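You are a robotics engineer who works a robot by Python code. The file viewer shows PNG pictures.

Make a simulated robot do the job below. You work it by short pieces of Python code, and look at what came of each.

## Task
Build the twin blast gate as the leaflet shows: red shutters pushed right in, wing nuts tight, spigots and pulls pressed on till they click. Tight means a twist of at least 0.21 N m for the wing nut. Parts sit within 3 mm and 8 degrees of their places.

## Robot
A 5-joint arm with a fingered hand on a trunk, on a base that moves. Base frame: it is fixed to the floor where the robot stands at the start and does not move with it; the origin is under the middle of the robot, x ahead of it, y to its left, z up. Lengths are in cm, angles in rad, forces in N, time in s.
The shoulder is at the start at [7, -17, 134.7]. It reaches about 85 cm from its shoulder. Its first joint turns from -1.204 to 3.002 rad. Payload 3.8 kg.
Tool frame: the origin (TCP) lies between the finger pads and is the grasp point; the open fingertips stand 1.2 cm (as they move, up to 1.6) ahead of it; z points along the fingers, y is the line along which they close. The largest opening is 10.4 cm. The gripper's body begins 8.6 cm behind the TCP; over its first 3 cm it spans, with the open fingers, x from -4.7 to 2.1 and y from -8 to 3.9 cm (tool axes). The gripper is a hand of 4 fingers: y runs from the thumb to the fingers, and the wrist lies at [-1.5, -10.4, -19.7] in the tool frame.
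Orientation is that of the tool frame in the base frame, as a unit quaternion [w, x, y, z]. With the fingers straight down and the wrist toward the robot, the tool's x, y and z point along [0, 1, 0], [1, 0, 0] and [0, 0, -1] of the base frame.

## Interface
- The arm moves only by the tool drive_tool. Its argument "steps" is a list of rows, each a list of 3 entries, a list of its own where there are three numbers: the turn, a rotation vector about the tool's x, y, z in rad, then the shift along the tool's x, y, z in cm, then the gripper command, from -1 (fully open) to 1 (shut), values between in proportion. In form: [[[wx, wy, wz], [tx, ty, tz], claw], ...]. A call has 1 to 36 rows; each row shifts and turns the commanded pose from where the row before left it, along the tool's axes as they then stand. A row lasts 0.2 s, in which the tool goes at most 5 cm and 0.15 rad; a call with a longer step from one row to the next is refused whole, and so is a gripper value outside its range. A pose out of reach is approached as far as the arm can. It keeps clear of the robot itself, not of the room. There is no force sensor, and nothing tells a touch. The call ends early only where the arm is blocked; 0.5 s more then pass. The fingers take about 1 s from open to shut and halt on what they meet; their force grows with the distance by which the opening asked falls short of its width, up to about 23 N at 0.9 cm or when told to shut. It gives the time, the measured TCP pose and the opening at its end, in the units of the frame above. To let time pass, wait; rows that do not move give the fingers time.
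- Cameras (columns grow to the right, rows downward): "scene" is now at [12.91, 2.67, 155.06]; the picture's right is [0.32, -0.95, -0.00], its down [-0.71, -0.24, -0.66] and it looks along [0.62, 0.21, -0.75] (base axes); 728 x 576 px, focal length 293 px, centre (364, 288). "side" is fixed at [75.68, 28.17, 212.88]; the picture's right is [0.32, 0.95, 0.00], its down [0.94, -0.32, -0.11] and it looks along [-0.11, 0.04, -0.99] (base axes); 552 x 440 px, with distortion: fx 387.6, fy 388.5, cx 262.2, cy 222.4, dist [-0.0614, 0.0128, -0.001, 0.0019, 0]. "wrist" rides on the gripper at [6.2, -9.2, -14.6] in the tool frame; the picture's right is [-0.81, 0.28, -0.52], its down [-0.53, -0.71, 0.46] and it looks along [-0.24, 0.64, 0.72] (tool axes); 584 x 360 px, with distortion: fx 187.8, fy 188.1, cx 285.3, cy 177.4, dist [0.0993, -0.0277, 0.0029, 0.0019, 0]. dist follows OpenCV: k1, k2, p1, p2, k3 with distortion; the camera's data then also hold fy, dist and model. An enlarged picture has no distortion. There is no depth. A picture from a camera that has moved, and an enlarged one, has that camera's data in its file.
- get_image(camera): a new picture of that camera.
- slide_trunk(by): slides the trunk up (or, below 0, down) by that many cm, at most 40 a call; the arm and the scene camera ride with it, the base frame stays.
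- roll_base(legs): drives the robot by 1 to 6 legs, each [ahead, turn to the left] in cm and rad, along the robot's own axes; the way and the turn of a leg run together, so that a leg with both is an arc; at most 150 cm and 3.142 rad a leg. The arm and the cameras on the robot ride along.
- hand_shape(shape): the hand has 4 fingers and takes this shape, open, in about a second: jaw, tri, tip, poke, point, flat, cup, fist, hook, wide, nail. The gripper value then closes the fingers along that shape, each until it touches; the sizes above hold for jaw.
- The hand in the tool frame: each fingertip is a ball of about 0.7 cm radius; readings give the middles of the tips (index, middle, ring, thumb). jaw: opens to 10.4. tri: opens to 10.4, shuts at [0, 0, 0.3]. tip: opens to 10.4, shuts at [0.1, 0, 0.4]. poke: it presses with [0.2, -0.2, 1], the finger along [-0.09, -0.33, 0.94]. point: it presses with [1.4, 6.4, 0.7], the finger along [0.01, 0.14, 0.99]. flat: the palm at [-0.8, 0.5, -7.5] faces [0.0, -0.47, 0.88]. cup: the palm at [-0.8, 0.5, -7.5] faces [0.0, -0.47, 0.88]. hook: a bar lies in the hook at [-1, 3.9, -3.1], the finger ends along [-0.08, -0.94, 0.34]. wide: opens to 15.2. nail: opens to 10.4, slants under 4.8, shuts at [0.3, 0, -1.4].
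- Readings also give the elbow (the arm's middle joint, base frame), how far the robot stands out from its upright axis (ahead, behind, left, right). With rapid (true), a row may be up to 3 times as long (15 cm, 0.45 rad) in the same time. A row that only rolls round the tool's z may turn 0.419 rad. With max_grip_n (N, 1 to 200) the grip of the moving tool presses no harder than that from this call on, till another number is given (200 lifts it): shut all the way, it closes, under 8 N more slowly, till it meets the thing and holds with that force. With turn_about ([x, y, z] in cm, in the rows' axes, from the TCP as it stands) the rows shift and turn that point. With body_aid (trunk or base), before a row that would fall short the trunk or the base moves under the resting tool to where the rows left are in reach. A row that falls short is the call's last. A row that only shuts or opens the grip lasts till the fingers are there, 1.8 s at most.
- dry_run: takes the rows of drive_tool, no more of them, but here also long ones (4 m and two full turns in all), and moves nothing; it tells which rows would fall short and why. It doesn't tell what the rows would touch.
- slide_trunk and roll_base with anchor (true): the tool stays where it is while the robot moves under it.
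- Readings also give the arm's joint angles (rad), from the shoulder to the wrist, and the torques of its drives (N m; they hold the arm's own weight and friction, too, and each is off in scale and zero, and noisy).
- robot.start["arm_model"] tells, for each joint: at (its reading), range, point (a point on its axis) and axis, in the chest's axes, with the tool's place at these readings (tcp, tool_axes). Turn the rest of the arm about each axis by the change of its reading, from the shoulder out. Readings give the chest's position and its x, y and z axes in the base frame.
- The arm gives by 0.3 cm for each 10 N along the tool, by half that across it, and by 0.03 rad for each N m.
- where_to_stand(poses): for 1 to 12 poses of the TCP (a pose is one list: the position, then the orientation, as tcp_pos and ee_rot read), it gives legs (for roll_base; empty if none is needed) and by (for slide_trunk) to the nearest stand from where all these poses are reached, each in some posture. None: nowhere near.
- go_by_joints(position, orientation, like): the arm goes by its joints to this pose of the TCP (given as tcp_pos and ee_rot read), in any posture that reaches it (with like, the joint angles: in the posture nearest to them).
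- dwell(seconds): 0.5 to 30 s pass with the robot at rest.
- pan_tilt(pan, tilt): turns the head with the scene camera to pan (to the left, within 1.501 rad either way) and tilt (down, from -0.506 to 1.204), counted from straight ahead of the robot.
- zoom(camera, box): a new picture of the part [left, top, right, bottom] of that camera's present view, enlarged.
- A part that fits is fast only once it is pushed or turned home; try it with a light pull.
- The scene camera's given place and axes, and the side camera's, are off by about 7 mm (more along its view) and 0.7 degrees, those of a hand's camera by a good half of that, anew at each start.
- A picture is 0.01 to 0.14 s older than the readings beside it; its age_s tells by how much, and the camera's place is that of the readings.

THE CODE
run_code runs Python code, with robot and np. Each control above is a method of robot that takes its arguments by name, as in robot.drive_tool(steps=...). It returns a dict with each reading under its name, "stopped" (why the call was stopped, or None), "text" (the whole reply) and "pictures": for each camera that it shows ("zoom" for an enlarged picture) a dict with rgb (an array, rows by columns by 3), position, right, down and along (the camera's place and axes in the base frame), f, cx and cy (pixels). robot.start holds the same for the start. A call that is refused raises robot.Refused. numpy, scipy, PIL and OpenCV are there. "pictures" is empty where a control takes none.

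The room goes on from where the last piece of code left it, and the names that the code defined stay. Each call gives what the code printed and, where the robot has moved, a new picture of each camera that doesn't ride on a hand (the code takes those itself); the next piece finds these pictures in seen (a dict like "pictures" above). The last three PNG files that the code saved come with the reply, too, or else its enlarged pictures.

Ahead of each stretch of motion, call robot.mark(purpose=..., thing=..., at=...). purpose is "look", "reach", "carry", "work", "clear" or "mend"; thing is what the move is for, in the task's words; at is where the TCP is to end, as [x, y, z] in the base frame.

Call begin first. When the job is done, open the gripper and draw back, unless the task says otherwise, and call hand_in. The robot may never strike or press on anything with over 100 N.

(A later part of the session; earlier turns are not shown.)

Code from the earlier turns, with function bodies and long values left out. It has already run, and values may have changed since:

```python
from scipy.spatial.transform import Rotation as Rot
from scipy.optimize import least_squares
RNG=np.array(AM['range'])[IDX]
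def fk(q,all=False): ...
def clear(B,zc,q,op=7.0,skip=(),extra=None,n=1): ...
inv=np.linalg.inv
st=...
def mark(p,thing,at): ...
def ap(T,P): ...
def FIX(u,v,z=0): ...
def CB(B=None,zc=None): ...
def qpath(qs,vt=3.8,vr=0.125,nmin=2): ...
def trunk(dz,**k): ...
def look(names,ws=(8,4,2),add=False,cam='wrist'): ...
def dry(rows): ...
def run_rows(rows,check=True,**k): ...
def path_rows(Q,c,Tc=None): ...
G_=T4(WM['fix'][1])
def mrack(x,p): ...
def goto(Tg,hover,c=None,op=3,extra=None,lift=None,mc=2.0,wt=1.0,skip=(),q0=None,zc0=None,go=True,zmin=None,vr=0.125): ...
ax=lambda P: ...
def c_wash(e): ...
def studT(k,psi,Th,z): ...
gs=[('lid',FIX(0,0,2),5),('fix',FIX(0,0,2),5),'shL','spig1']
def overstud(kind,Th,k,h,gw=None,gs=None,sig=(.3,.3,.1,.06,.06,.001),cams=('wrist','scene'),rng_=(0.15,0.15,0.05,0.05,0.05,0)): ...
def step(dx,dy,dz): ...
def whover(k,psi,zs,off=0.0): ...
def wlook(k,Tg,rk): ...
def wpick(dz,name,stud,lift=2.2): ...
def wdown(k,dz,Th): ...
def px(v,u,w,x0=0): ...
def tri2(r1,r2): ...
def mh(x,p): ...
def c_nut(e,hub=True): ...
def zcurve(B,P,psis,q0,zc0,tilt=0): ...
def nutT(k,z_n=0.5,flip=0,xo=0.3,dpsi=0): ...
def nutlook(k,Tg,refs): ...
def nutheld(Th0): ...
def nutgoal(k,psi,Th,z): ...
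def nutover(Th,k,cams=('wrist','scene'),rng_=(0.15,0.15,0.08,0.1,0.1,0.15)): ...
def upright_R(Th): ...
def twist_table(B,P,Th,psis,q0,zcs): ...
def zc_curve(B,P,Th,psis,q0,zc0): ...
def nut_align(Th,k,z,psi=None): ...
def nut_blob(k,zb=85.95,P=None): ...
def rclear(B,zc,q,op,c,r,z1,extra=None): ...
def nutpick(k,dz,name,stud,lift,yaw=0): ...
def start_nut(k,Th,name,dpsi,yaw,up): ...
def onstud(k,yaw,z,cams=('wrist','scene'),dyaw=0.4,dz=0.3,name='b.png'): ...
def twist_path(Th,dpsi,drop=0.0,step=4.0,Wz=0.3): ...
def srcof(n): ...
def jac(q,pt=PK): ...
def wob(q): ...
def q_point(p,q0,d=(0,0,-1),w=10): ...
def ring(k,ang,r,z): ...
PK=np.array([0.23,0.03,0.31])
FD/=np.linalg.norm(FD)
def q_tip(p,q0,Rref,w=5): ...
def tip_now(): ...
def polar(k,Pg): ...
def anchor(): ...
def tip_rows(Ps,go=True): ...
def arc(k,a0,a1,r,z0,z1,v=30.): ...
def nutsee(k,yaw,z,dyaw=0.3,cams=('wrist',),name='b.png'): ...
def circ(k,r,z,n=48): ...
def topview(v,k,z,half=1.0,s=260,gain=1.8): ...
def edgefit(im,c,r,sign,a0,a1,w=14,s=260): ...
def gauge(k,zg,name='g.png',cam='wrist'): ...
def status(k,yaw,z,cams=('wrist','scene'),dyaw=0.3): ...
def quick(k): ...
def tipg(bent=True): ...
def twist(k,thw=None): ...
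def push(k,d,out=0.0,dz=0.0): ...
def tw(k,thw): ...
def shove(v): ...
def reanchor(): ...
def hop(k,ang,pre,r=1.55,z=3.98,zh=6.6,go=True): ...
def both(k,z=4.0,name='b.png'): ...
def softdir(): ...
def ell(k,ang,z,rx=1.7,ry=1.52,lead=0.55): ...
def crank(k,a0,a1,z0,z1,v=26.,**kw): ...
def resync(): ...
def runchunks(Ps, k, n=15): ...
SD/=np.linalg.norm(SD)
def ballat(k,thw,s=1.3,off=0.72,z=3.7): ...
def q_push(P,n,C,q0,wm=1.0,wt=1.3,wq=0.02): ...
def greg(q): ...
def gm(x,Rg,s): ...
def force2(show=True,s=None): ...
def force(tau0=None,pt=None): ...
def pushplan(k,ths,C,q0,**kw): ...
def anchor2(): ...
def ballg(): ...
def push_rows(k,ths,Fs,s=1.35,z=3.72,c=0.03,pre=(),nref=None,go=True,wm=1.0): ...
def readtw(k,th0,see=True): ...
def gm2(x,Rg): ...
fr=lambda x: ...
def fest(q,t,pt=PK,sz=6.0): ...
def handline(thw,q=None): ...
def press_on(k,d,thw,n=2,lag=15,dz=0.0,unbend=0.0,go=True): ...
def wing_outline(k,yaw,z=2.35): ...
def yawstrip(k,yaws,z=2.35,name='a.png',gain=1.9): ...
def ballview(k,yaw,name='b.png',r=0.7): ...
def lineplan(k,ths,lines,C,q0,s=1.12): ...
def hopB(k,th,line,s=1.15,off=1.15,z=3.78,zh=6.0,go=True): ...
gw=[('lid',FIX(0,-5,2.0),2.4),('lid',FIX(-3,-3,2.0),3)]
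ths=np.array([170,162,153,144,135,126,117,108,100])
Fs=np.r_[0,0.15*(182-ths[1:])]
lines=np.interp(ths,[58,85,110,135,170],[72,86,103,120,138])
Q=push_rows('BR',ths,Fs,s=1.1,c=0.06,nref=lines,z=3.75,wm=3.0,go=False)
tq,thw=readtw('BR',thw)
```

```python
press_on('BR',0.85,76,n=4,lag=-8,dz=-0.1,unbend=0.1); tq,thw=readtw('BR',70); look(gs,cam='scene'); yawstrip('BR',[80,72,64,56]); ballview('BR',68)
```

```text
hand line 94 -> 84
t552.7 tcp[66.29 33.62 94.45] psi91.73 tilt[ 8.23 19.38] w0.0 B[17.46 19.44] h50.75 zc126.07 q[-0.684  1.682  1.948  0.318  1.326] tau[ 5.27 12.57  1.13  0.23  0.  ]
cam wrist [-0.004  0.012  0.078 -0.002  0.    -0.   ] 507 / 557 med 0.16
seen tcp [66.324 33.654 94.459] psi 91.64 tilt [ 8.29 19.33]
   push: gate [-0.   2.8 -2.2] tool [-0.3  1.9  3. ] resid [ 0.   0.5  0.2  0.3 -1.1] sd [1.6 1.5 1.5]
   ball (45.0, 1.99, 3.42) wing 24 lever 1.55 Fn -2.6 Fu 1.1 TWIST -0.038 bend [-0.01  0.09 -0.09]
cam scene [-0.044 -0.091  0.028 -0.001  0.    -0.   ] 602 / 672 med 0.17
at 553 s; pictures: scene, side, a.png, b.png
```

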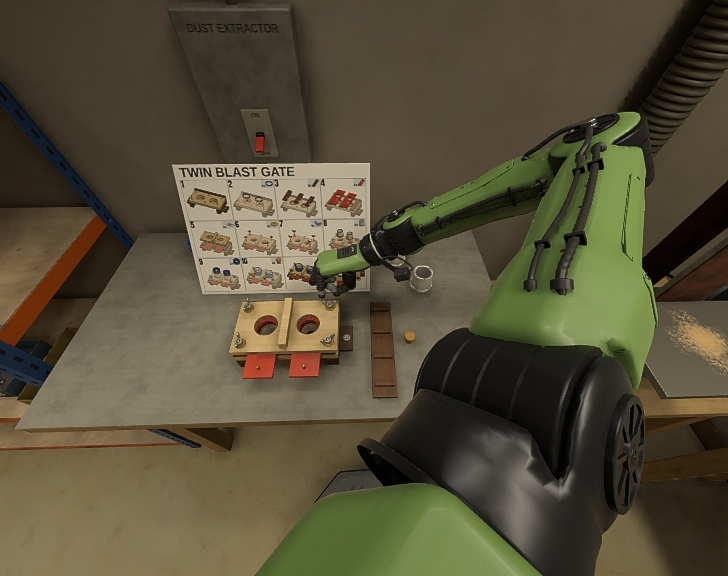

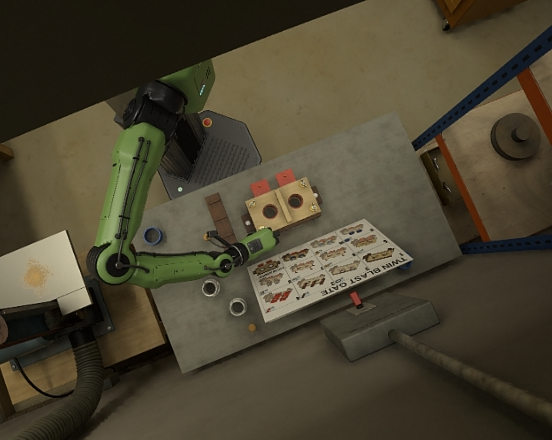

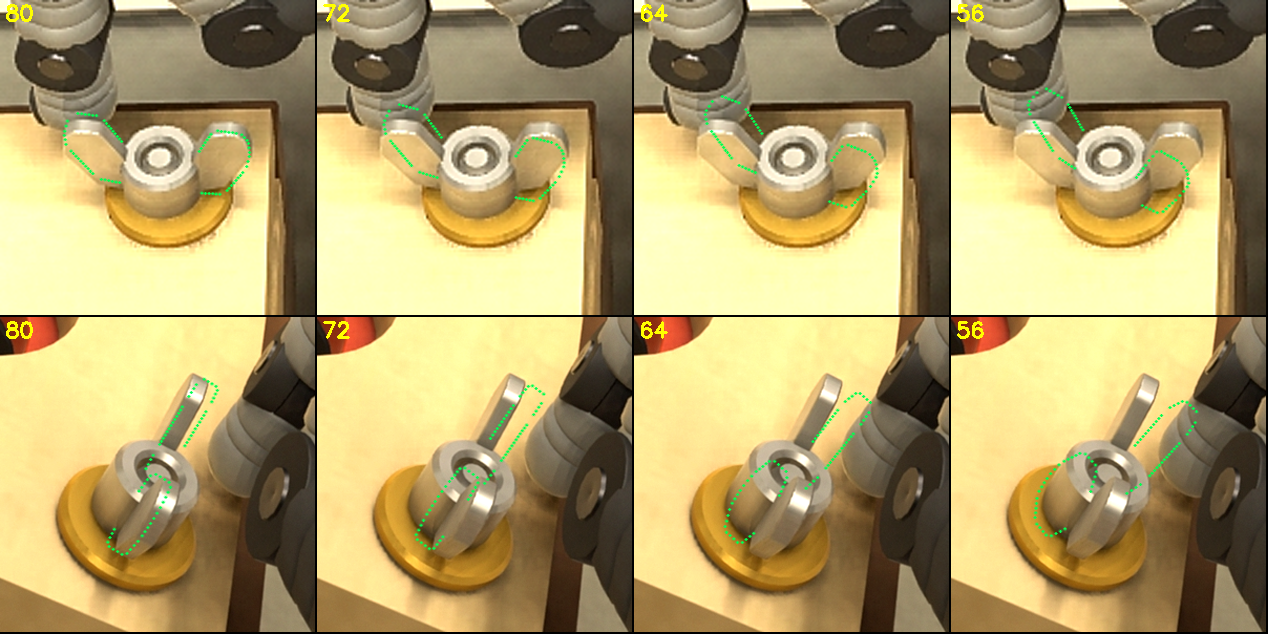

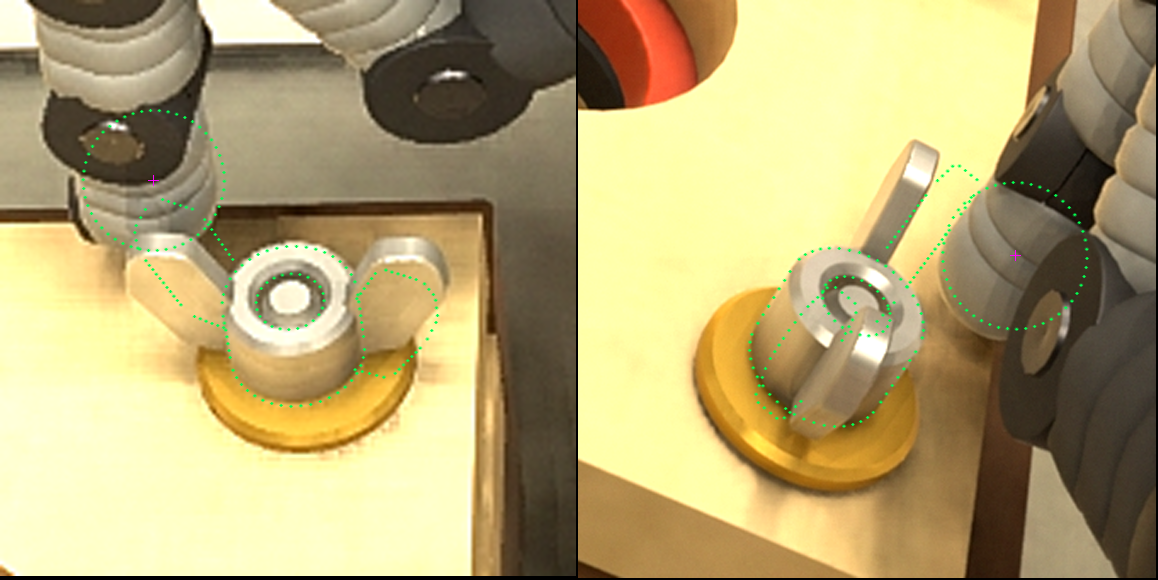

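```python
print(onstud('BR',86,2.35,dyaw=0.15,dz=0.05,name='c.png')); gauge('BR',2.35,'a.png')
lineplan('BR',[86,70,55],[70,58,48],CB(st.B,128.3),st.q)
mark('mend','back right wing nut',ballat('BR',86,s=1.12,off=1.05)[0])
trunk(2.1); look(gw); anchor2(); hopB('BR',86,70,s=1.1,off=1.1,z=3.62,zh=5.6)
look(gw); print(polar('BR',tip_now()),polar('BR',ap(inv(G_),st.Pc)),st.tips[0]-PK); force(); look(gs,cam='scene'); ballview('BR',86)
```

```text
scores [182, 182, 182, 182, 182, 182]
[-0.001  0.     0.     0.    -0.     0.   ] wrist:102/151 med0.48 scene:106/150 med0.37
BR nut z 2.366 gap 0.026 yaw 87.1
(np.float64(2.3658877859051586), np.float64(87.06946705938888))
stud [258. 258.] top above the stud tip 0.069 bore rim -0.012
BR 86 [-0.73  1.64  2.05  0.1   1.5 ] line 72 m 13 tilt 11 dir [-0.19 -0.02 -0.98] [(2.8, 'rail'), (4.7, 'handle')]
BR 70 [-0.74  1.7   2.07  0.01  1.77] line 63 m 7 tilt 20 dir [-0.34 -0.04 -0.94] [(2.5, 'rail'), (4.6, 'handle')]
BR 55 [-0.75  1.7   2.06 -0.01  1.98] line 56 m -1 tilt 29 dir [-0.48  0.03 -0.88] [(2.2, 'rail'), (4.8, 'handle')]
t553.7 tcp[66.17 33.61 96.55] psi91.64 tilt[ 8.15 19.26] w0.0 B[17.35 19.63] h50.75 zc128.23 q[-0.686  1.681  1.951  0.314  1.323] tau[ 5.68 13.73  0.81  0.34  0.07]
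cam wrist [-0.119 -0.1   -0.011 -0.    -0.001 -0.001] 554 / 610 med 0.16
seen tcp [66.19  33.604 96.625] psi 91.68 tilt [ 8.09 19.29]
chain vs commanded [-0.003 -0.002  0.002 -0.    -0.001] off manifold 0.159
clear (3.0331285951364686, 'rail') rows 8 turn/row 0.069
t555.8 tcp[63.97 33.39 94.94] psi77.46 tilt[16.9  15.41] w0.0 B[17.34 19.66] h50.75 zc128.23 q[-0.726  1.63   2.037  0.141  1.504] tau[ 4.38 12.29  0.99  0.27  0.13]
cam wrist [-0.148 -0.125 -0.089 -0.     0.     0.001] 527 / 574 med 0.16
seen tcp [63.983 33.36  94.842] psi 77.5 tilt [16.78 15.45]
(127.9, 1.59, 3.73) (131.0, 1.56, 3.62) [-0.07 -0.04 -0.08]
   push: gate [ 0.2 -2.9  1.9] tool [-0.1 -2.1 -2.7] resid [-0.9  1.  -0.2 -0.6  1.8] sd [2.2 2.  2.1]
cam scene [-0.041 -0.042 -0.038 -0.001  0.    -0.   ] 582 / 661 med 0.18
at 556 s; pictures: scene, side, c.png, a.png, b.png
```

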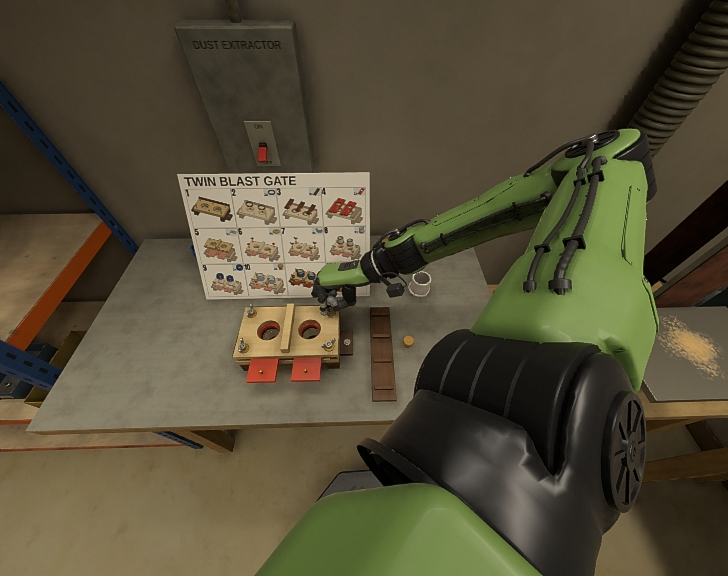

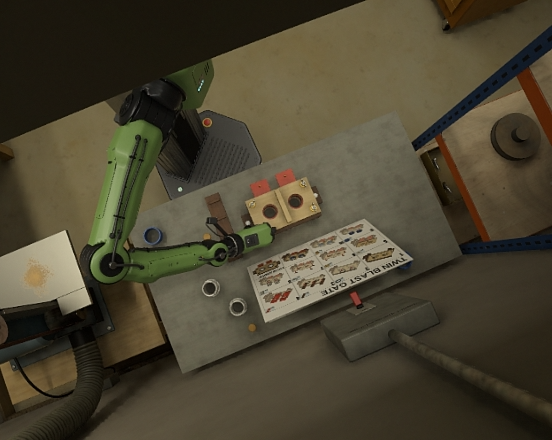

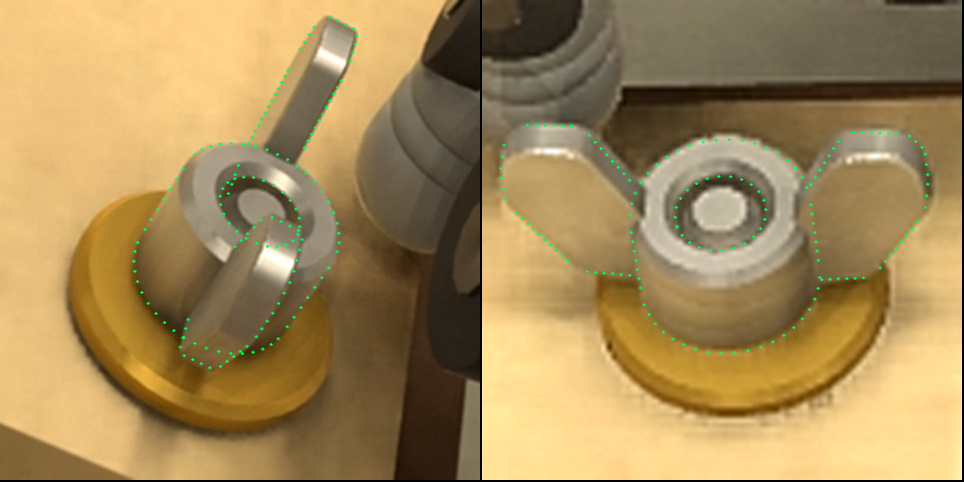

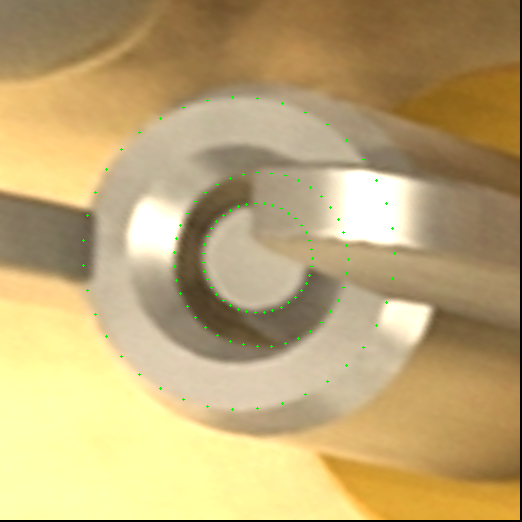

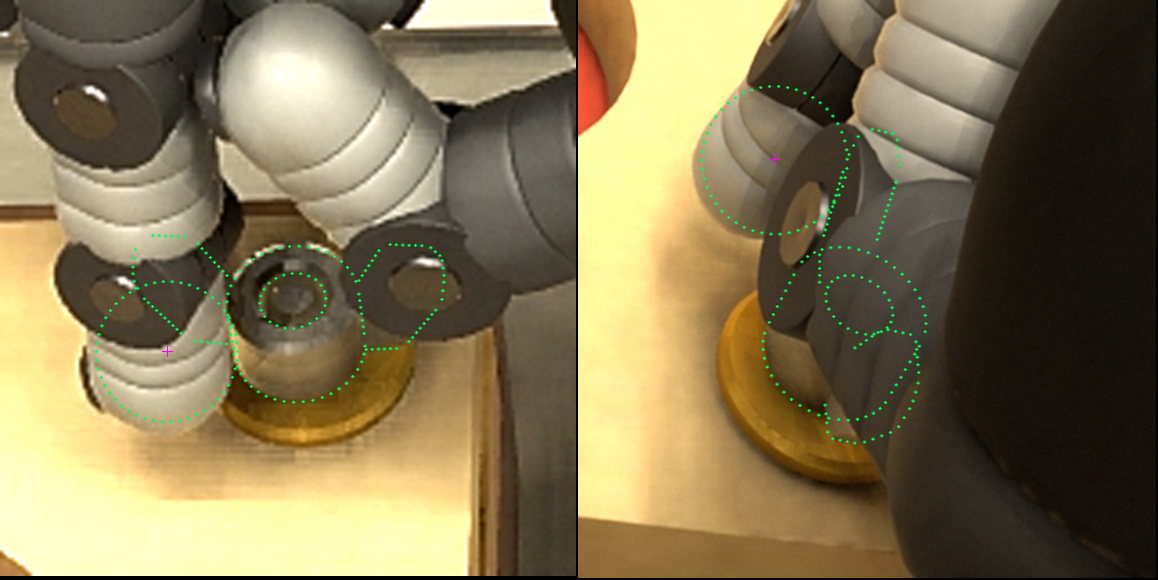

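```python
reanchor(); mark('work','back right wing nut',ballat('BR',70,s=1.1)[0])
push_rows('BR',[88,87,87,86,83],[0,5,11,16,20],s=1.08,c=0.065,z=3.62,nref=[72,72,71,70,68],wm=3.0)
tq,thw=readtw('BR',80); look(gs,cam='scene'); yawstrip('BR',[88,82,76,70]); ballview('BR',80)
```

```text
t557.3 tcp[64.18 33.15 94.8 ] psi76.09 tilt[18.19 15.87] w0.0 B[16.98 19.71] h50.79 zc128.27 q[-0.723  1.609  2.005  0.18   1.524] tau[ 7.19 14.32 -9.08 -3.25 -0.39]
cam wrist [-0.088  0.013  0.037 -0.001 -0.001 -0.   ] 541 / 586 med 0.16
seen tcp [64.29  33.241 94.88 ] psi 75.86 tilt [18.2  15.76]
   push: gate [17.3 -7.5  3.1] tool [-16.5  -0.9  -9.6] resid [-1.5  0.6 -0.6 -1.1  3.8] sd [1.9 1.8 1.9]
   ball (124.0, 1.32, 3.76) wing 91 lever 1.11 Fn 17.2 Fu -7.8 TWIST 0.179 bend [ 0.04 -0.05  0.02]
cam scene [-0.089 -0.041 -0.022 -0.001  0.    -0.001] 592 / 672 med 0.17
at 557 s; pictures: scene, side, a.png, b.png
```

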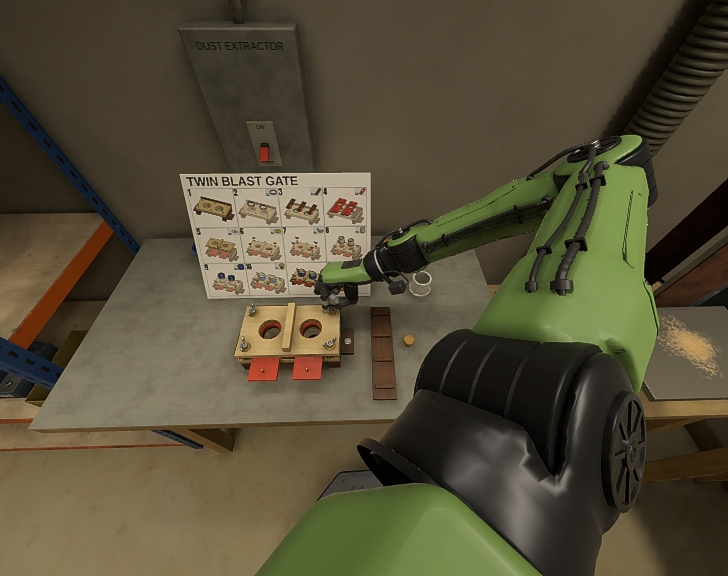

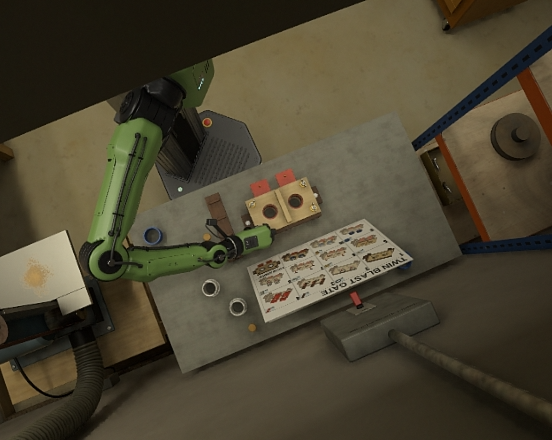

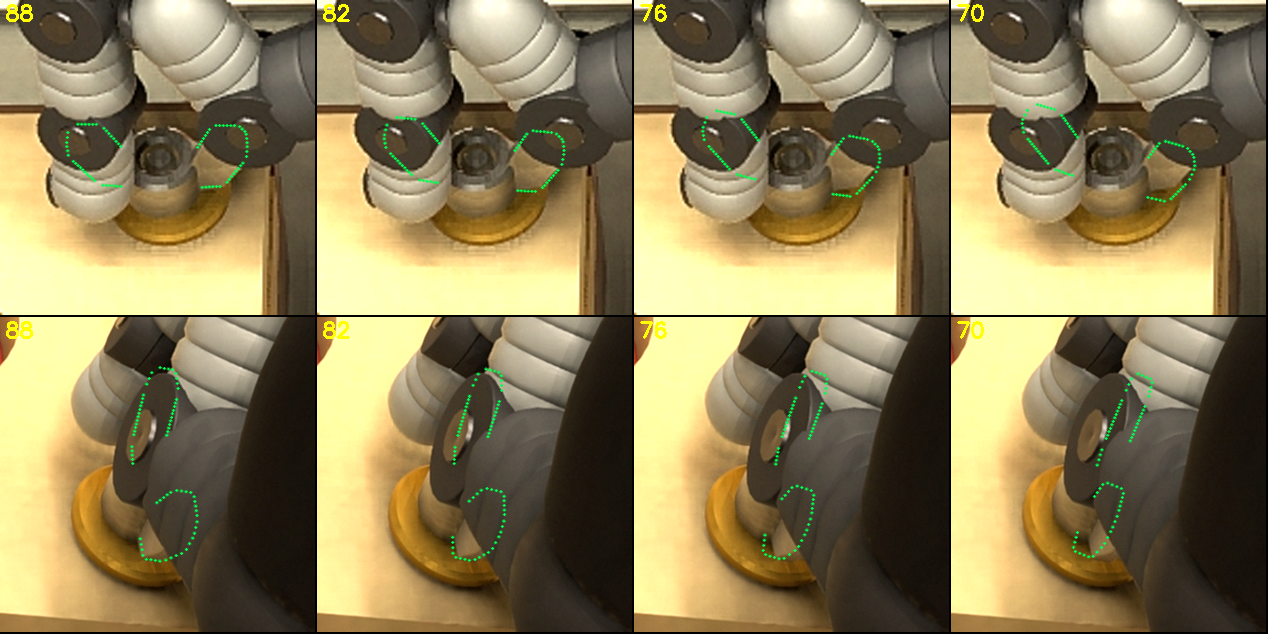

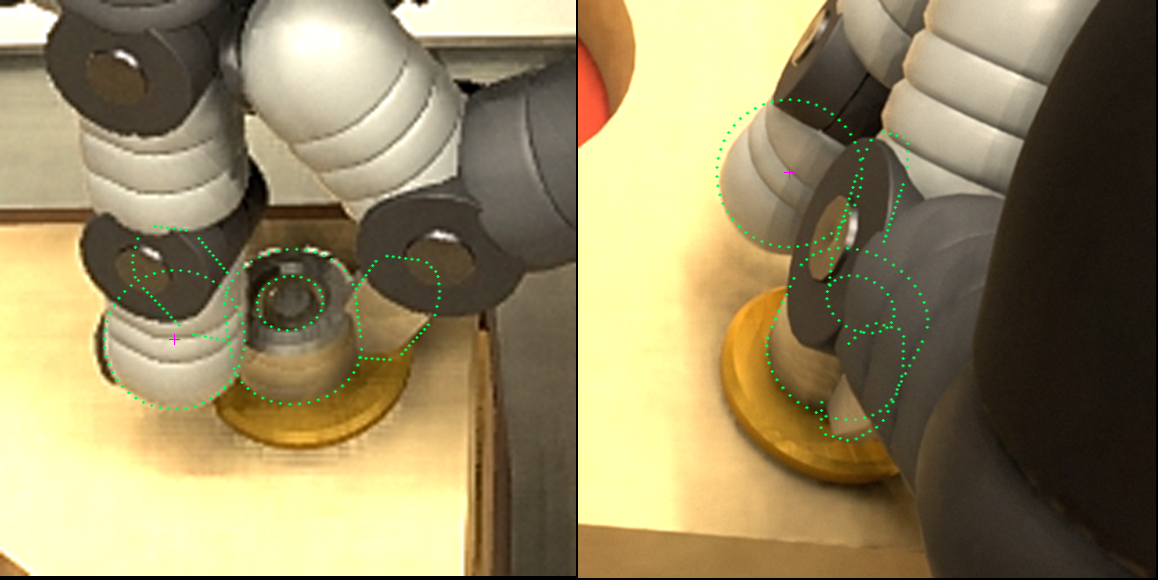

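```python
press_on('BR',0.65,85,n=3,lag=15); tq,thw=readtw('BR',80); look(gs,cam='scene'); yawstrip('BR',[88,82,76,70]); ballview('BR',80)
```

```text
hand line 71 -> 72
t558.1 tcp[64.49 33.03 94.92] psi77.40 tilt[17.17 16.62] w0.0 B[16.73 19.78] h50.76 zc128.28 q[-0.719  1.606  1.99   0.206  1.496] tau[  8.31  14.69 -12.87  -4.39  -0.61]
cam wrist [-0.103 -0.016  0.012  0.     0.001  0.   ] 534 / 591 med 0.16
seen tcp [64.426 33.09  94.93 ] psi 77.35 tilt [17.31 16.6 ]
   push: gate [ 23.1 -12.1   5.1] tool [-22.2  -3.4 -14.3] resid [-1.  -0.4 -0.7 -1.   3.7] sd [1.9 1.7 1.8]
   ball (115.4, 1.13, 3.77) wing 76 lever 0.87 Fn 25.4 Fu -6.1 TWIST 0.213 bend [-0.07  0.06  0.05]
cam scene [-0.018 -0.058 -0.015 -0.001  0.    -0.   ] 591 / 661 med 0.17
at 558 s; pictures: scene, side, a.png, b.png
```

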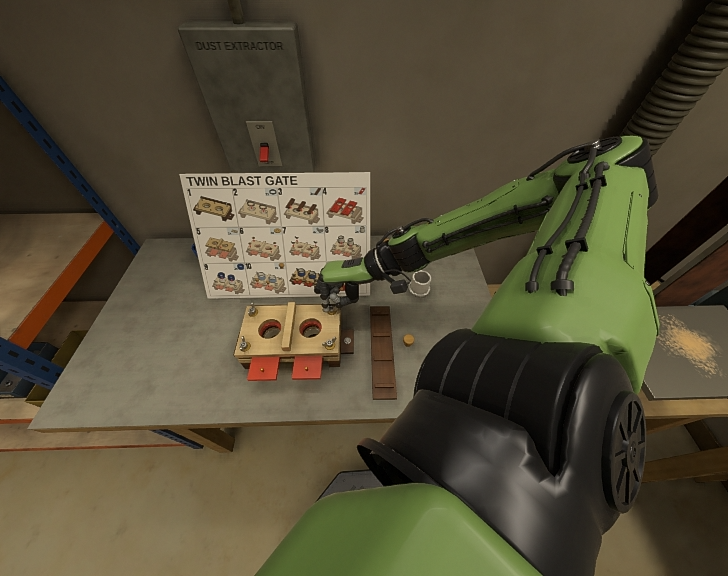

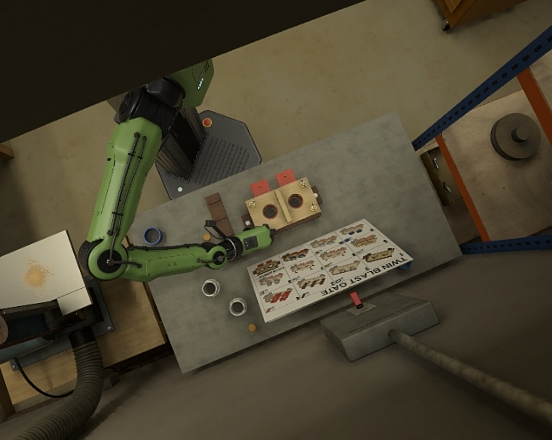

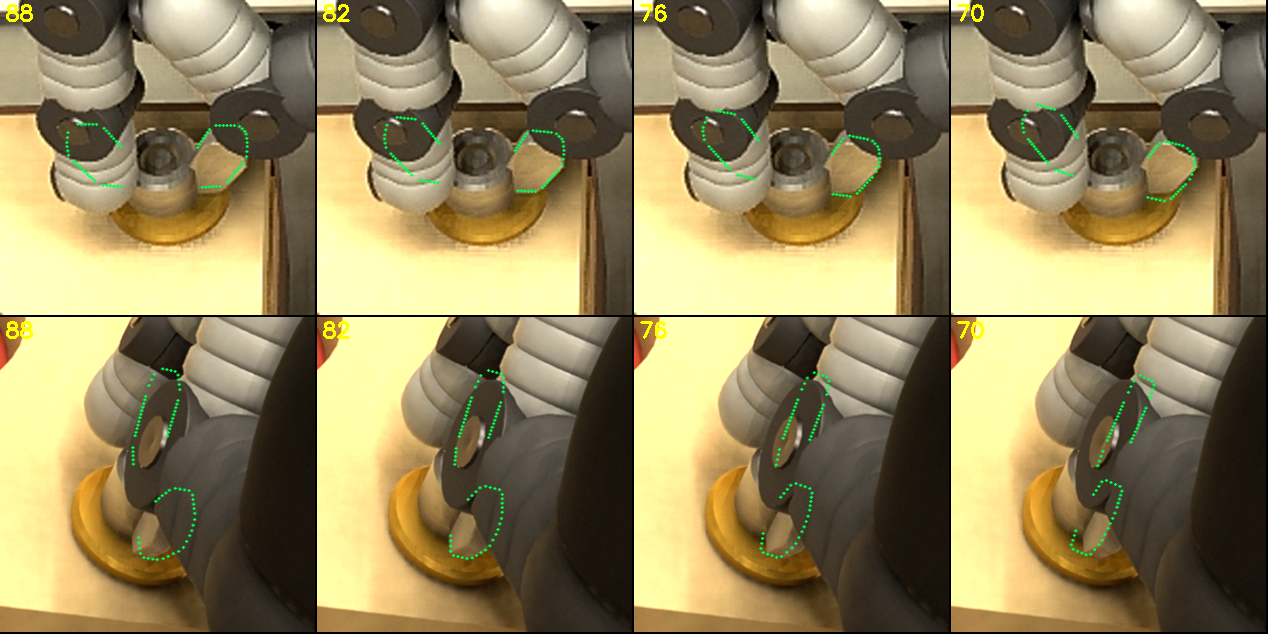

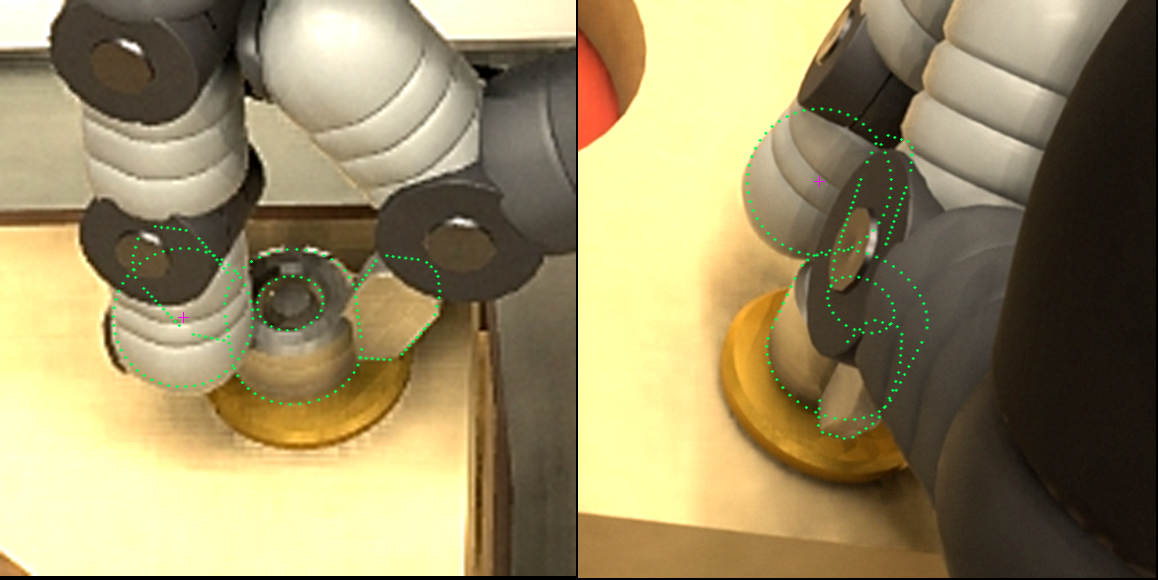

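```python
press_on('BR',0.55,72,n=3,lag=9); tq,thw=readtw('BR',70); look(gs,cam='scene'); yawstrip('BR',[78,72,66,60]); ballview('BR',68)
```

```text
hand line 72 -> 66
t559.5 tcp[64.64 33.11 95.05] psi68.54 tilt[24.55 13.8 ] w0.0 B[16.54 19.82] h50.76 zc128.16 q[-0.717  1.595  1.97   0.208  1.67 ] tau[  6.61  14.35 -15.51  -5.92  -0.69]
cam wrist [-0.001  0.056 -0.101  0.005 -0.001 -0.   ] 533 / 597 med 0.18
seen tcp [64.631 33.059 95.174] psi 68.77 tilt [24.48 13.98]
   push: gate [27.8 -5.2 -4.6] tool [-27.2   5.8  -6.7] resid [-3.6 -0.3 -0.9 -2.   6.6] sd [1.7 1.6 1.6]
   ball (129.1, 0.83, 4.19) wing 69 lever 0.41 Fn 27.8 Fu 5.2 TWIST 0.122 bend [ 0.09 -0.32 -0.14]
cam scene [-0.064 -0.095 -0.087 -0.     0.    -0.   ] 587 / 666 med 0.16
at 559 s; pictures: scene, side, a.png, b.png
```

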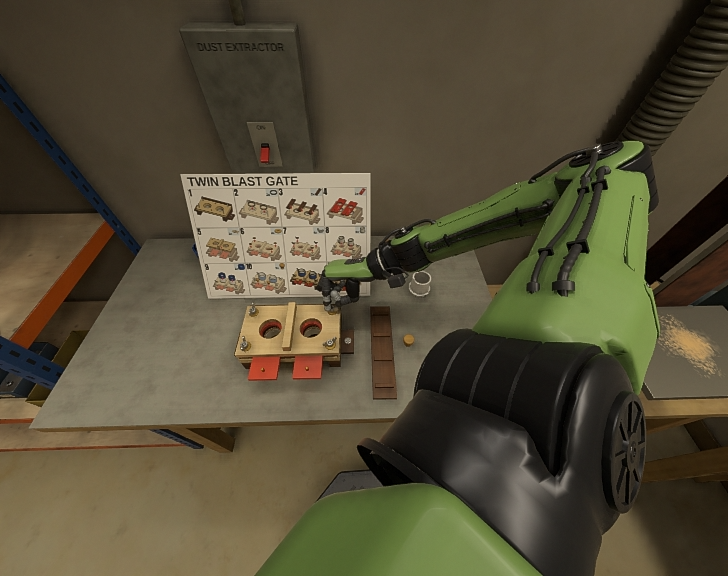

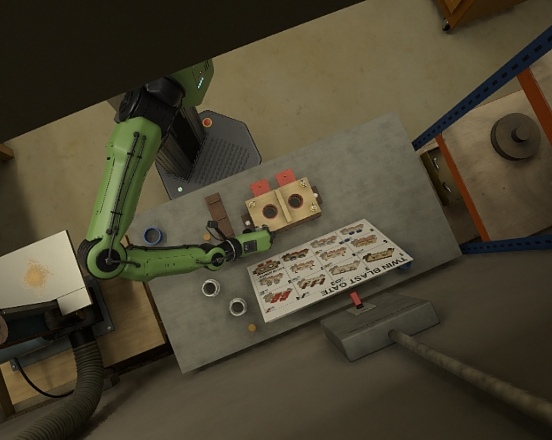

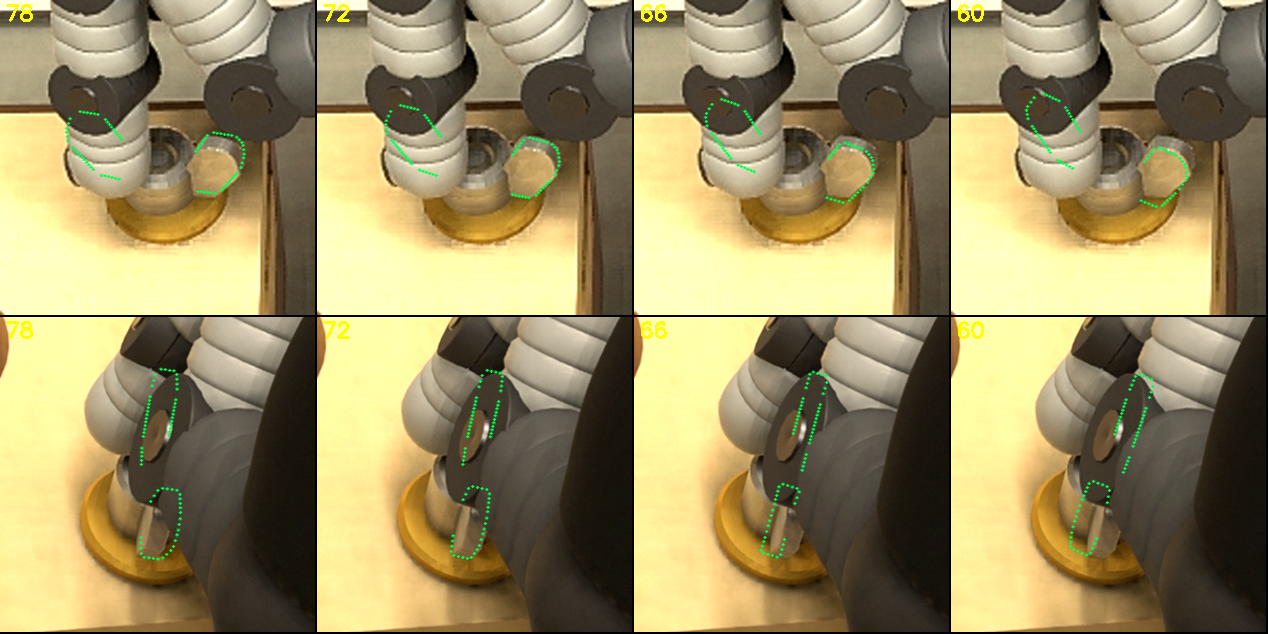

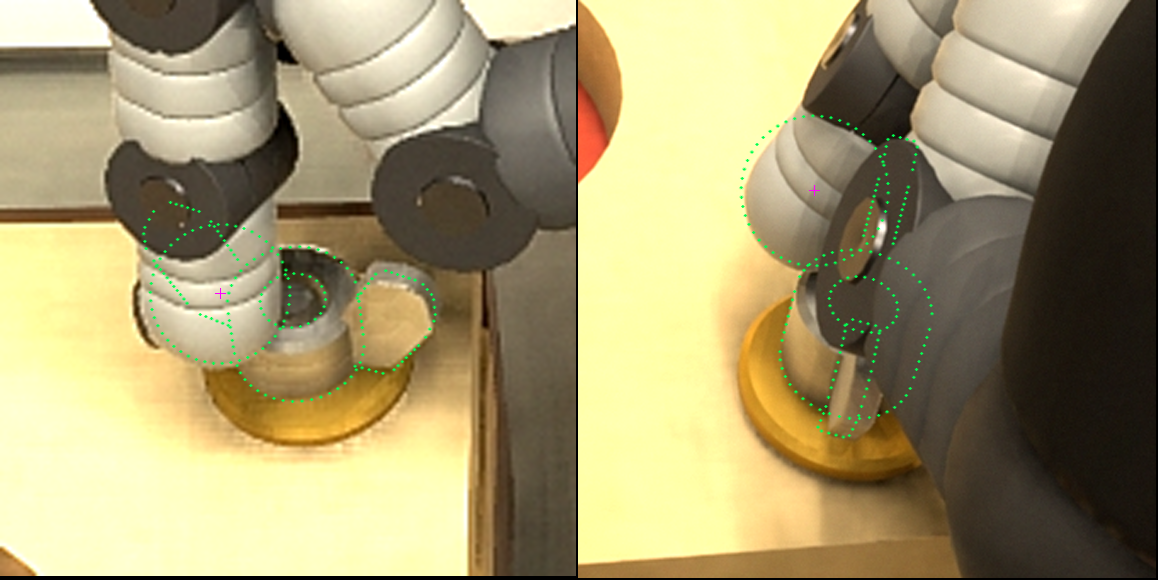

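```python
for zc in (130,131,132,133,135):
    print(zc); C=CB(np.r_[17.38,19.62,st.h],zc)
    for q0 in ([-0.75,1.5,2.1,-0.1,1.4],[-0.7,1.0,2.2,-0.4,1.0]): lineplan('BR',[70],[62],C,q0)
```

```text
130
BR 70 [-0.69  1.4   2.19 -0.24  1.25] line 62 m 8 tilt 0 dir [ 0.    0.01 -1.  ] [(2.6, 'rail'), (4.8, 'handle')]
BR 70 [-0.69  1.4   2.19 -0.24  1.25] line 62 m 8 tilt 0 dir [ 0.    0.01 -1.  ] [(2.6, 'rail'), (4.8, 'handle')]
131
BR 70 [-0.67  1.27  2.15 -0.19  1.12] line 62 m 8 tilt 5 dir [ 0.03  0.07 -1.  ] [(2.6, 'rail'), (4.9, 'handle')]
BR 70 [-0.67  1.27  2.15 -0.19  1.12] line 62 m 8 tilt 5 dir [ 0.03  0.07 -1.  ] [(2.6, 'rail'), (4.9, 'handle')]
132
BR 70 [-0.66  1.15  2.12 -0.15  1.  ] line 61 m 9 tilt 8 dir [ 0.08  0.11 -0.99] [(2.5, 'rail'), (4.9, 'nutFR')]
BR 70 [-0.66  1.15  2.12 -0.15  1.  ] line 61 m 9 tilt 8 dir [ 0.08  0.11 -0.99] [(2.5, 'rail'), (4.9, 'nutFR')]
133
BR 70 [-0.64  1.05  2.1  -0.12  0.89] line 61 m 9 tilt 11 dir [ 0.12  0.14 -0.98] [(2.5, 'rail'), (4.7, 'nutFR')]
BR 70 [-0.64  1.05  2.1  -0.12  0.89] line 61 m 9 tilt 11 dir [ 0.12  0.14 -0.98] [(2.5, 'rail'), (4.7, 'nutFR')]
135
BR 70 [-0.62  0.89  2.05 -0.08  0.7 ] line 60 m 10 tilt 16 dir [ 0.21  0.17 -0.96] [(2.5, 'rail'), (4.3, 'nutFR')]
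BR 70 [-0.62  0.89  2.05 -0.08  0.7 ] line 60 m 10 tilt 16 dir [ 0.21  0.17 -0.96] [(2.5, 'rail'), (4.3, 'nutFR')]
at 559 s; pictures: none, as the robot has not moved
```

```python
mark('mend','back right wing nut',ballat('BR',74,s=1.12,off=1.05)[0])
print(polar('BR',ap(inv(G_),st.Pc)))
Pb=ballat('BR',74,s=0.85,off=1.0,z=4.0)[0]; tip_rows([st.Pc+(Pb-st.Pc)*t for t in (0.35,0.75,1.0)]); force()
trunk(131.0-128.25); look(gw); look(gs,cam='scene'); yb=onstud('BR',74,2.35,dyaw=0.15,dz=0.05,name='c.png')[1]; anchor2()
hopB('BR',yb,63,s=1.12,off=1.05,z=3.5,zh=5.8)
look(gw); print(polar('BR',tip_now()),polar('BR',ap(inv(G_),st.Pc)),st.tips[0]-PK); force(); look(gs,cam='scene'); ballview('BR',yb)
```

```text
(11.5, 1.82, 3.62)
t560.6 tcp[64.24 33.28 94.96] psi69.05 tilt[25.35 13.18] w0.0 B[17.38 19.72] h50.71 zc128.21 q[-0.723  1.606  1.995  0.199  1.681] tau[ 4.17 12.76  0.42  0.    0.07]
   push: gate [ 1.2 -1.4  0.3] tool [-1.3 -0.7 -1.2] resid [-1.2  1.7  0.  -0.6  1.7] sd [1.8 1.7 1.7]
t561.6 tcp[64.39 33.07 97.7 ] psi69.18 tilt[25.43 13.08] w0.0 B[17.47 19.64] h50.75 zc130.93 q[-0.724  1.604  1.993  0.199  1.681] tau[ 4.11 11.64  1.21  0.32 -0.01]
cam wrist [-0.079  0.062 -0.053 -0.001  0.    -0.   ] 543 / 571 med 0.15
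seen tcp [64.298 33.128 97.691] psi 69.01 tilt [25.51 13.08]
cam scene [-0.029 -0.004  0.003 -0.001  0.    -0.   ] 604 / 672 med 0.16
scores [139, 138, 138, 138, 138, 138]
[-0.001  0.     0.001 -0.     0.    -0.   ] wrist:74/146 med0.78 scene:111/149 med0.52
BR nut z 2.312 gap -0.028 yaw 70.9
chain vs commanded [-0.001  0.001 -0.001  0.004  0.   ] off manifold 0.001
clear (2.6000782551117583, 'rail') rows 10 turn/row 0.245
Traceback (most recent call last):
  File "code296", line 5, in <module>
    hopB('BR',yb,63,s=1.12,off=1.05,z=3.5,zh=5.8)
    ~~~~^^^^^^^^^^^^^^^^^^^^^^^^^^^^^^^^^^^^^^^^^
  File "code287", line 8, in hopB
    if go: run_rows(path_rows(Q,-1)); st.qc=Q[-1]; st.Pc=Pe; st.Rref=fk(Q[-1])[:3,:3]
           ~~~~~~~~^^^^^^^^^^^^^^^^^
Refused: row 7 steps farther than a row can; nothing moved
at 562 s; pictures: scene, side, c.png
```

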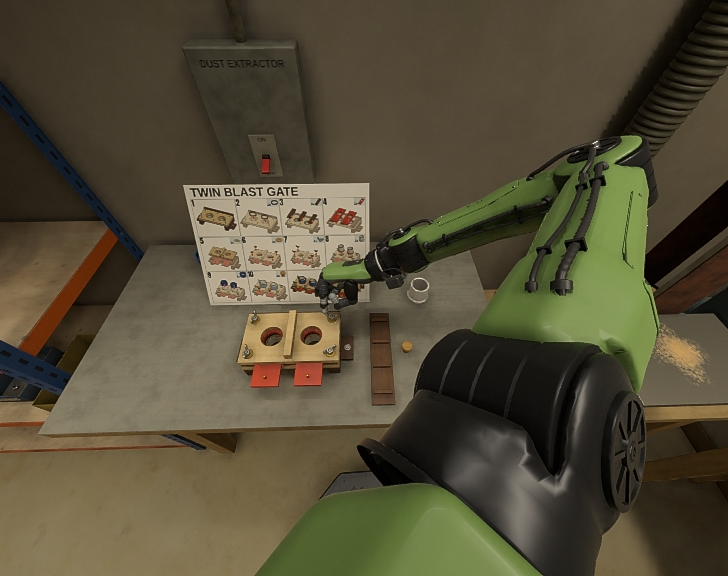

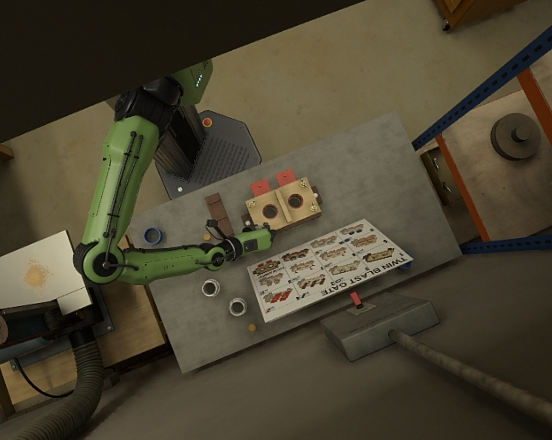

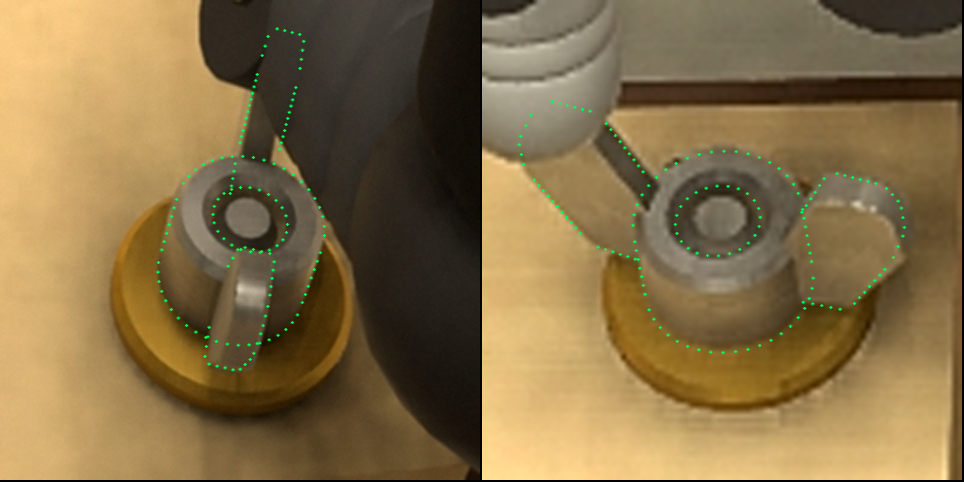

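```python
def hopQ(k,th,line,s=1.12,off=1.05,z=3.5,q0=None,go=True,zsafe=5.2):
    Cc=inv(st.Ca); offw=Cc[:3,:3]@st.off; Pe=ballat(k,th,s=s,off=off,z=z)[0]; qe=q_push(Pe+offw,ballat(k,line)[1],Cc,st.qc if q0 is None else np.array(q0),wm=3.0)[0]; qe=q_tip(ap(st.Ca,Pe)+st.off,qe,fk(qe)[:3,:3])
    A=ap(inv(G_),st.Pc); E=ap(inv(G_),Pe); L=np.linalg.norm(E[:2]-A[:2]); Q=[]; q=st.qc; ts=np.linspace(0,1,41); t1=np.clip(L/(L+3.5),0.3,0.75)
    for t in ts:
        u=min(t/t1,1); u=u*u*(3-2*u); zz=np.interp(t,[0,t1*0.5,t1,1],[A[2],max(A[2]-0.2,zsafe+0.3),zsafe,z]); P=ap(G_,np.r_[A[:2]+(E[:2]-A[:2])*u,zz]); ql=st.qc+(qe-st.qc)*t; p=ap(st.Ca,P)+st.off
        Q.append(least_squares(lambda q:np.r_[(ap(fk(q),PK)-p)*5,q-ql],ql,bounds=(RNG[:,0]+0.02,RNG[:,1]-0.02)).x)
    Q=qpath([st.qc]+Q[1:-1]+[qe],vt=1.6,vr=0.1); rows=path_rows(Q,-1)
    print('goal',qe.round(2),'rows',len(rows),'clear',min(clear(st.B,st.zc,q,0,('legR','legL','fix','stud0','stud1','stud2','stud3','nut'+k)) for q in Q[2:]),dry(rows))
    if go: run_rows(rows); st.qc=Q[-1]; st.Pc=Pe; st.Rref=fk(Q[-1])[:3,:3]
yb=71.5
hopQ('BR',yb,63,q0=[-0.67,1.27,2.15,-0.19,1.12])
look(gw); print(polar('BR',tip_now()),polar('BR',ap(inv(G_),st.Pc)),st.tips[0]-PK); force(); look(gs,cam='scene'); ballview('BR',yb)
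```

```text
goal [-0.67  1.23  2.15 -0.17  1.08] rows 7 clear (2.610948544171243, 'rail') None
t563.5 tcp[64.22 33.46 94.75] psi71.48 tilt[ 4.3  24.33] w0.0 B[17.44 19.66] h50.75 zc130.94 q[-0.67   1.232  2.15  -0.169  1.075] tau[ 2.93 11.52  2.88  0.47  0.11]
cam wrist [-0.113 -0.093 -0.059 -0.    -0.003  0.   ] 458 / 506 med 0.17
seen tcp [64.127 33.468 94.768] psi 71.43 tilt [ 4.34 24.29]
(117.3, 1.59, 3.62) (114.7, 1.54, 3.5) [-0.08 -0.09 -0.04]
   push: gate [ 0.8  2.  -0.9] tool [-0.2  1.5  1.8] resid [-0.1  0.5 -0.9  0.4  0.9] sd [3.5 2.4 3.4]
cam scene [-0.086 -0.022 -0.096 -0.     0.001 -0.   ] 487 / 583 med 0.16
at 563 s; pictures: scene, side, b.png
```

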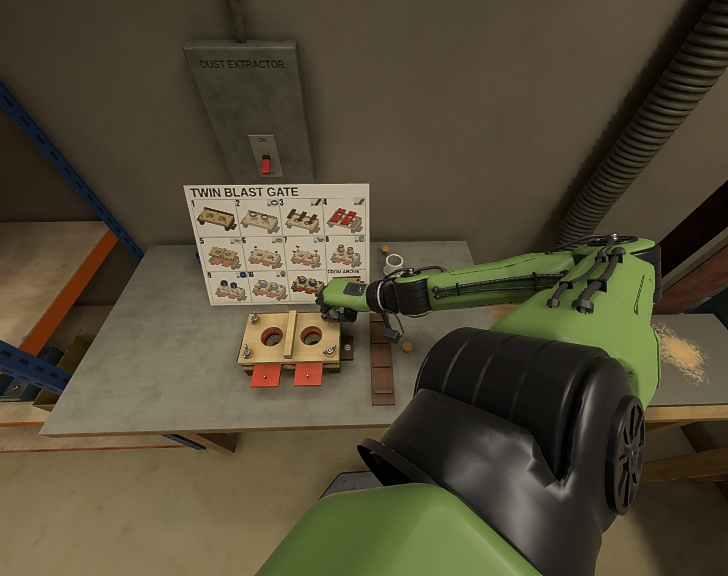

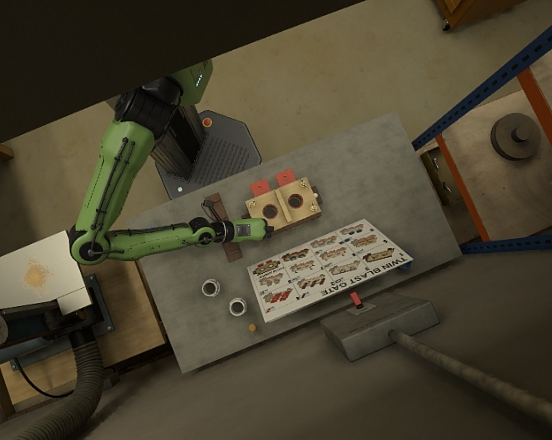

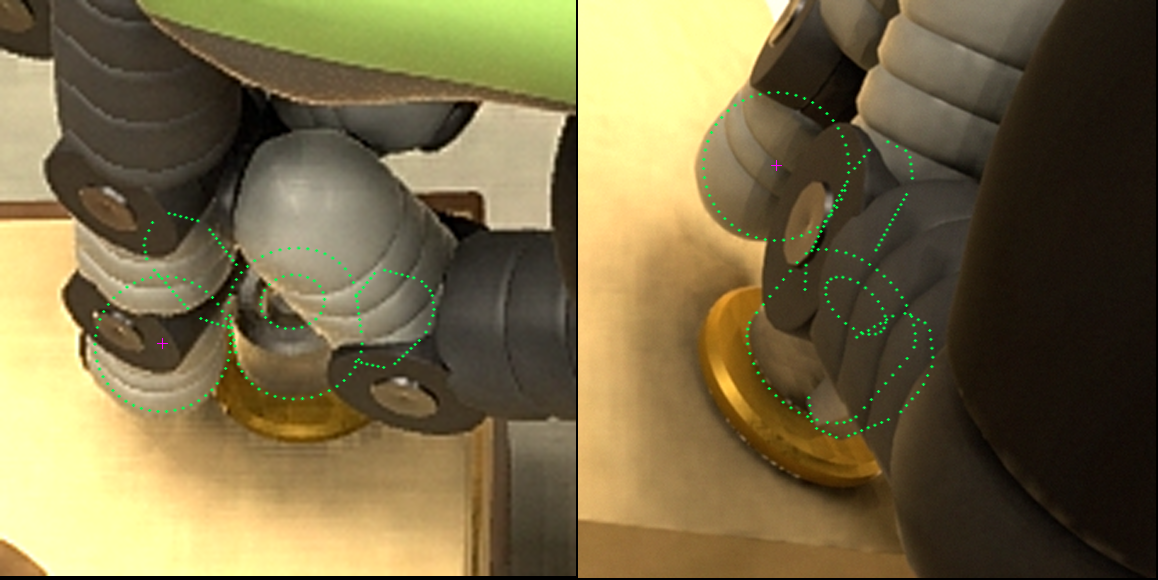

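```python
reanchor(); mark('work','back right wing nut',ballat('BR',60,s=1.1)[0])
def showQ(Q):
    for q in Q: R=G_[:3,:3].T@inv(st.Ca)[:3,:3]@fk(q)[:3,:3]; S=R@SD; print(q.round(2),round(np.degrees(np.arctan2(S[1],S[0]))),(R@FD).round(2))
args=('BR',[73,71.5,71.5,70,68,66],[0,5,12,19,24,27]); kw=dict(s=1.12,c=0.068,z=3.45,nref=[63,62,61,60,59,58],wm=3.0)
Q=push_rows(*args,go=False,**kw); showQ(Q)
if max(np.linalg.norm(r[0]) for r in path_rows(Q,-1))<0.12:
    push_rows(*args,**kw); tq,thw=readtw('BR',66); look(gs,cam='scene'); yawstrip('BR',[72,66,60,54]); ballview('BR',64)
```

```text
[-0.67  1.23  2.15 -0.17  1.08] 63 [ 0.05  0.09 -0.99]
[-0.67  1.23  2.13 -0.15  1.07] 63 [ 0.05  0.09 -0.99]
[-0.67  1.25  2.13 -0.17  1.1 ] 62 [ 0.04  0.08 -1.  ]
[-0.67  1.27  2.13 -0.19  1.14] 61 [ 0.03  0.06 -1.  ]
[-0.67  1.3   2.13 -0.2   1.17] 60 [ 0.02  0.04 -1.  ]
[-0.67  1.32  2.13 -0.22  1.2 ] 59 [ 0.01  0.03 -1.  ]
[-0.68  1.32  2.14 -0.24  1.22] 58 [ 0.01  0.02 -1.  ]
t565.2 tcp[64.77 33.17 94.66] psi67.80 tilt[ 5.89 20.65] w0.0 B[16.83 19.95] h50.80 zc130.82 q[-0.684  1.307  2.154 -0.23   1.199] tau[ 8.82 16.43 -9.17 -4.47 -0.64]
cam wrist [-0.17   0.012 -0.088 -0.001 -0.001  0.   ] 467 / 518 med 0.16
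seen tcp [64.688 33.151 94.741] psi 67.74 tilt [ 5.9  20.58]
   push: gate [25.2 -7.8  5.2] tool [-25.5   5.7  -6.4] resid [-0.1 -0.4  1.  -2.8  4.4] sd [3.5 2.2 3.5]
   ball (104.1, 1.14, 3.6) wing 65 lever 0.89 Fn 26.2 Fu 3.7 TWIST 0.237 bend [0.1  0.01 0.  ]
cam scene [-0.047 -0.027 -0.05  -0.001  0.    -0.   ] 480 / 574 med 0.14
at 565 s; pictures: scene, side, a.png, b.png
```

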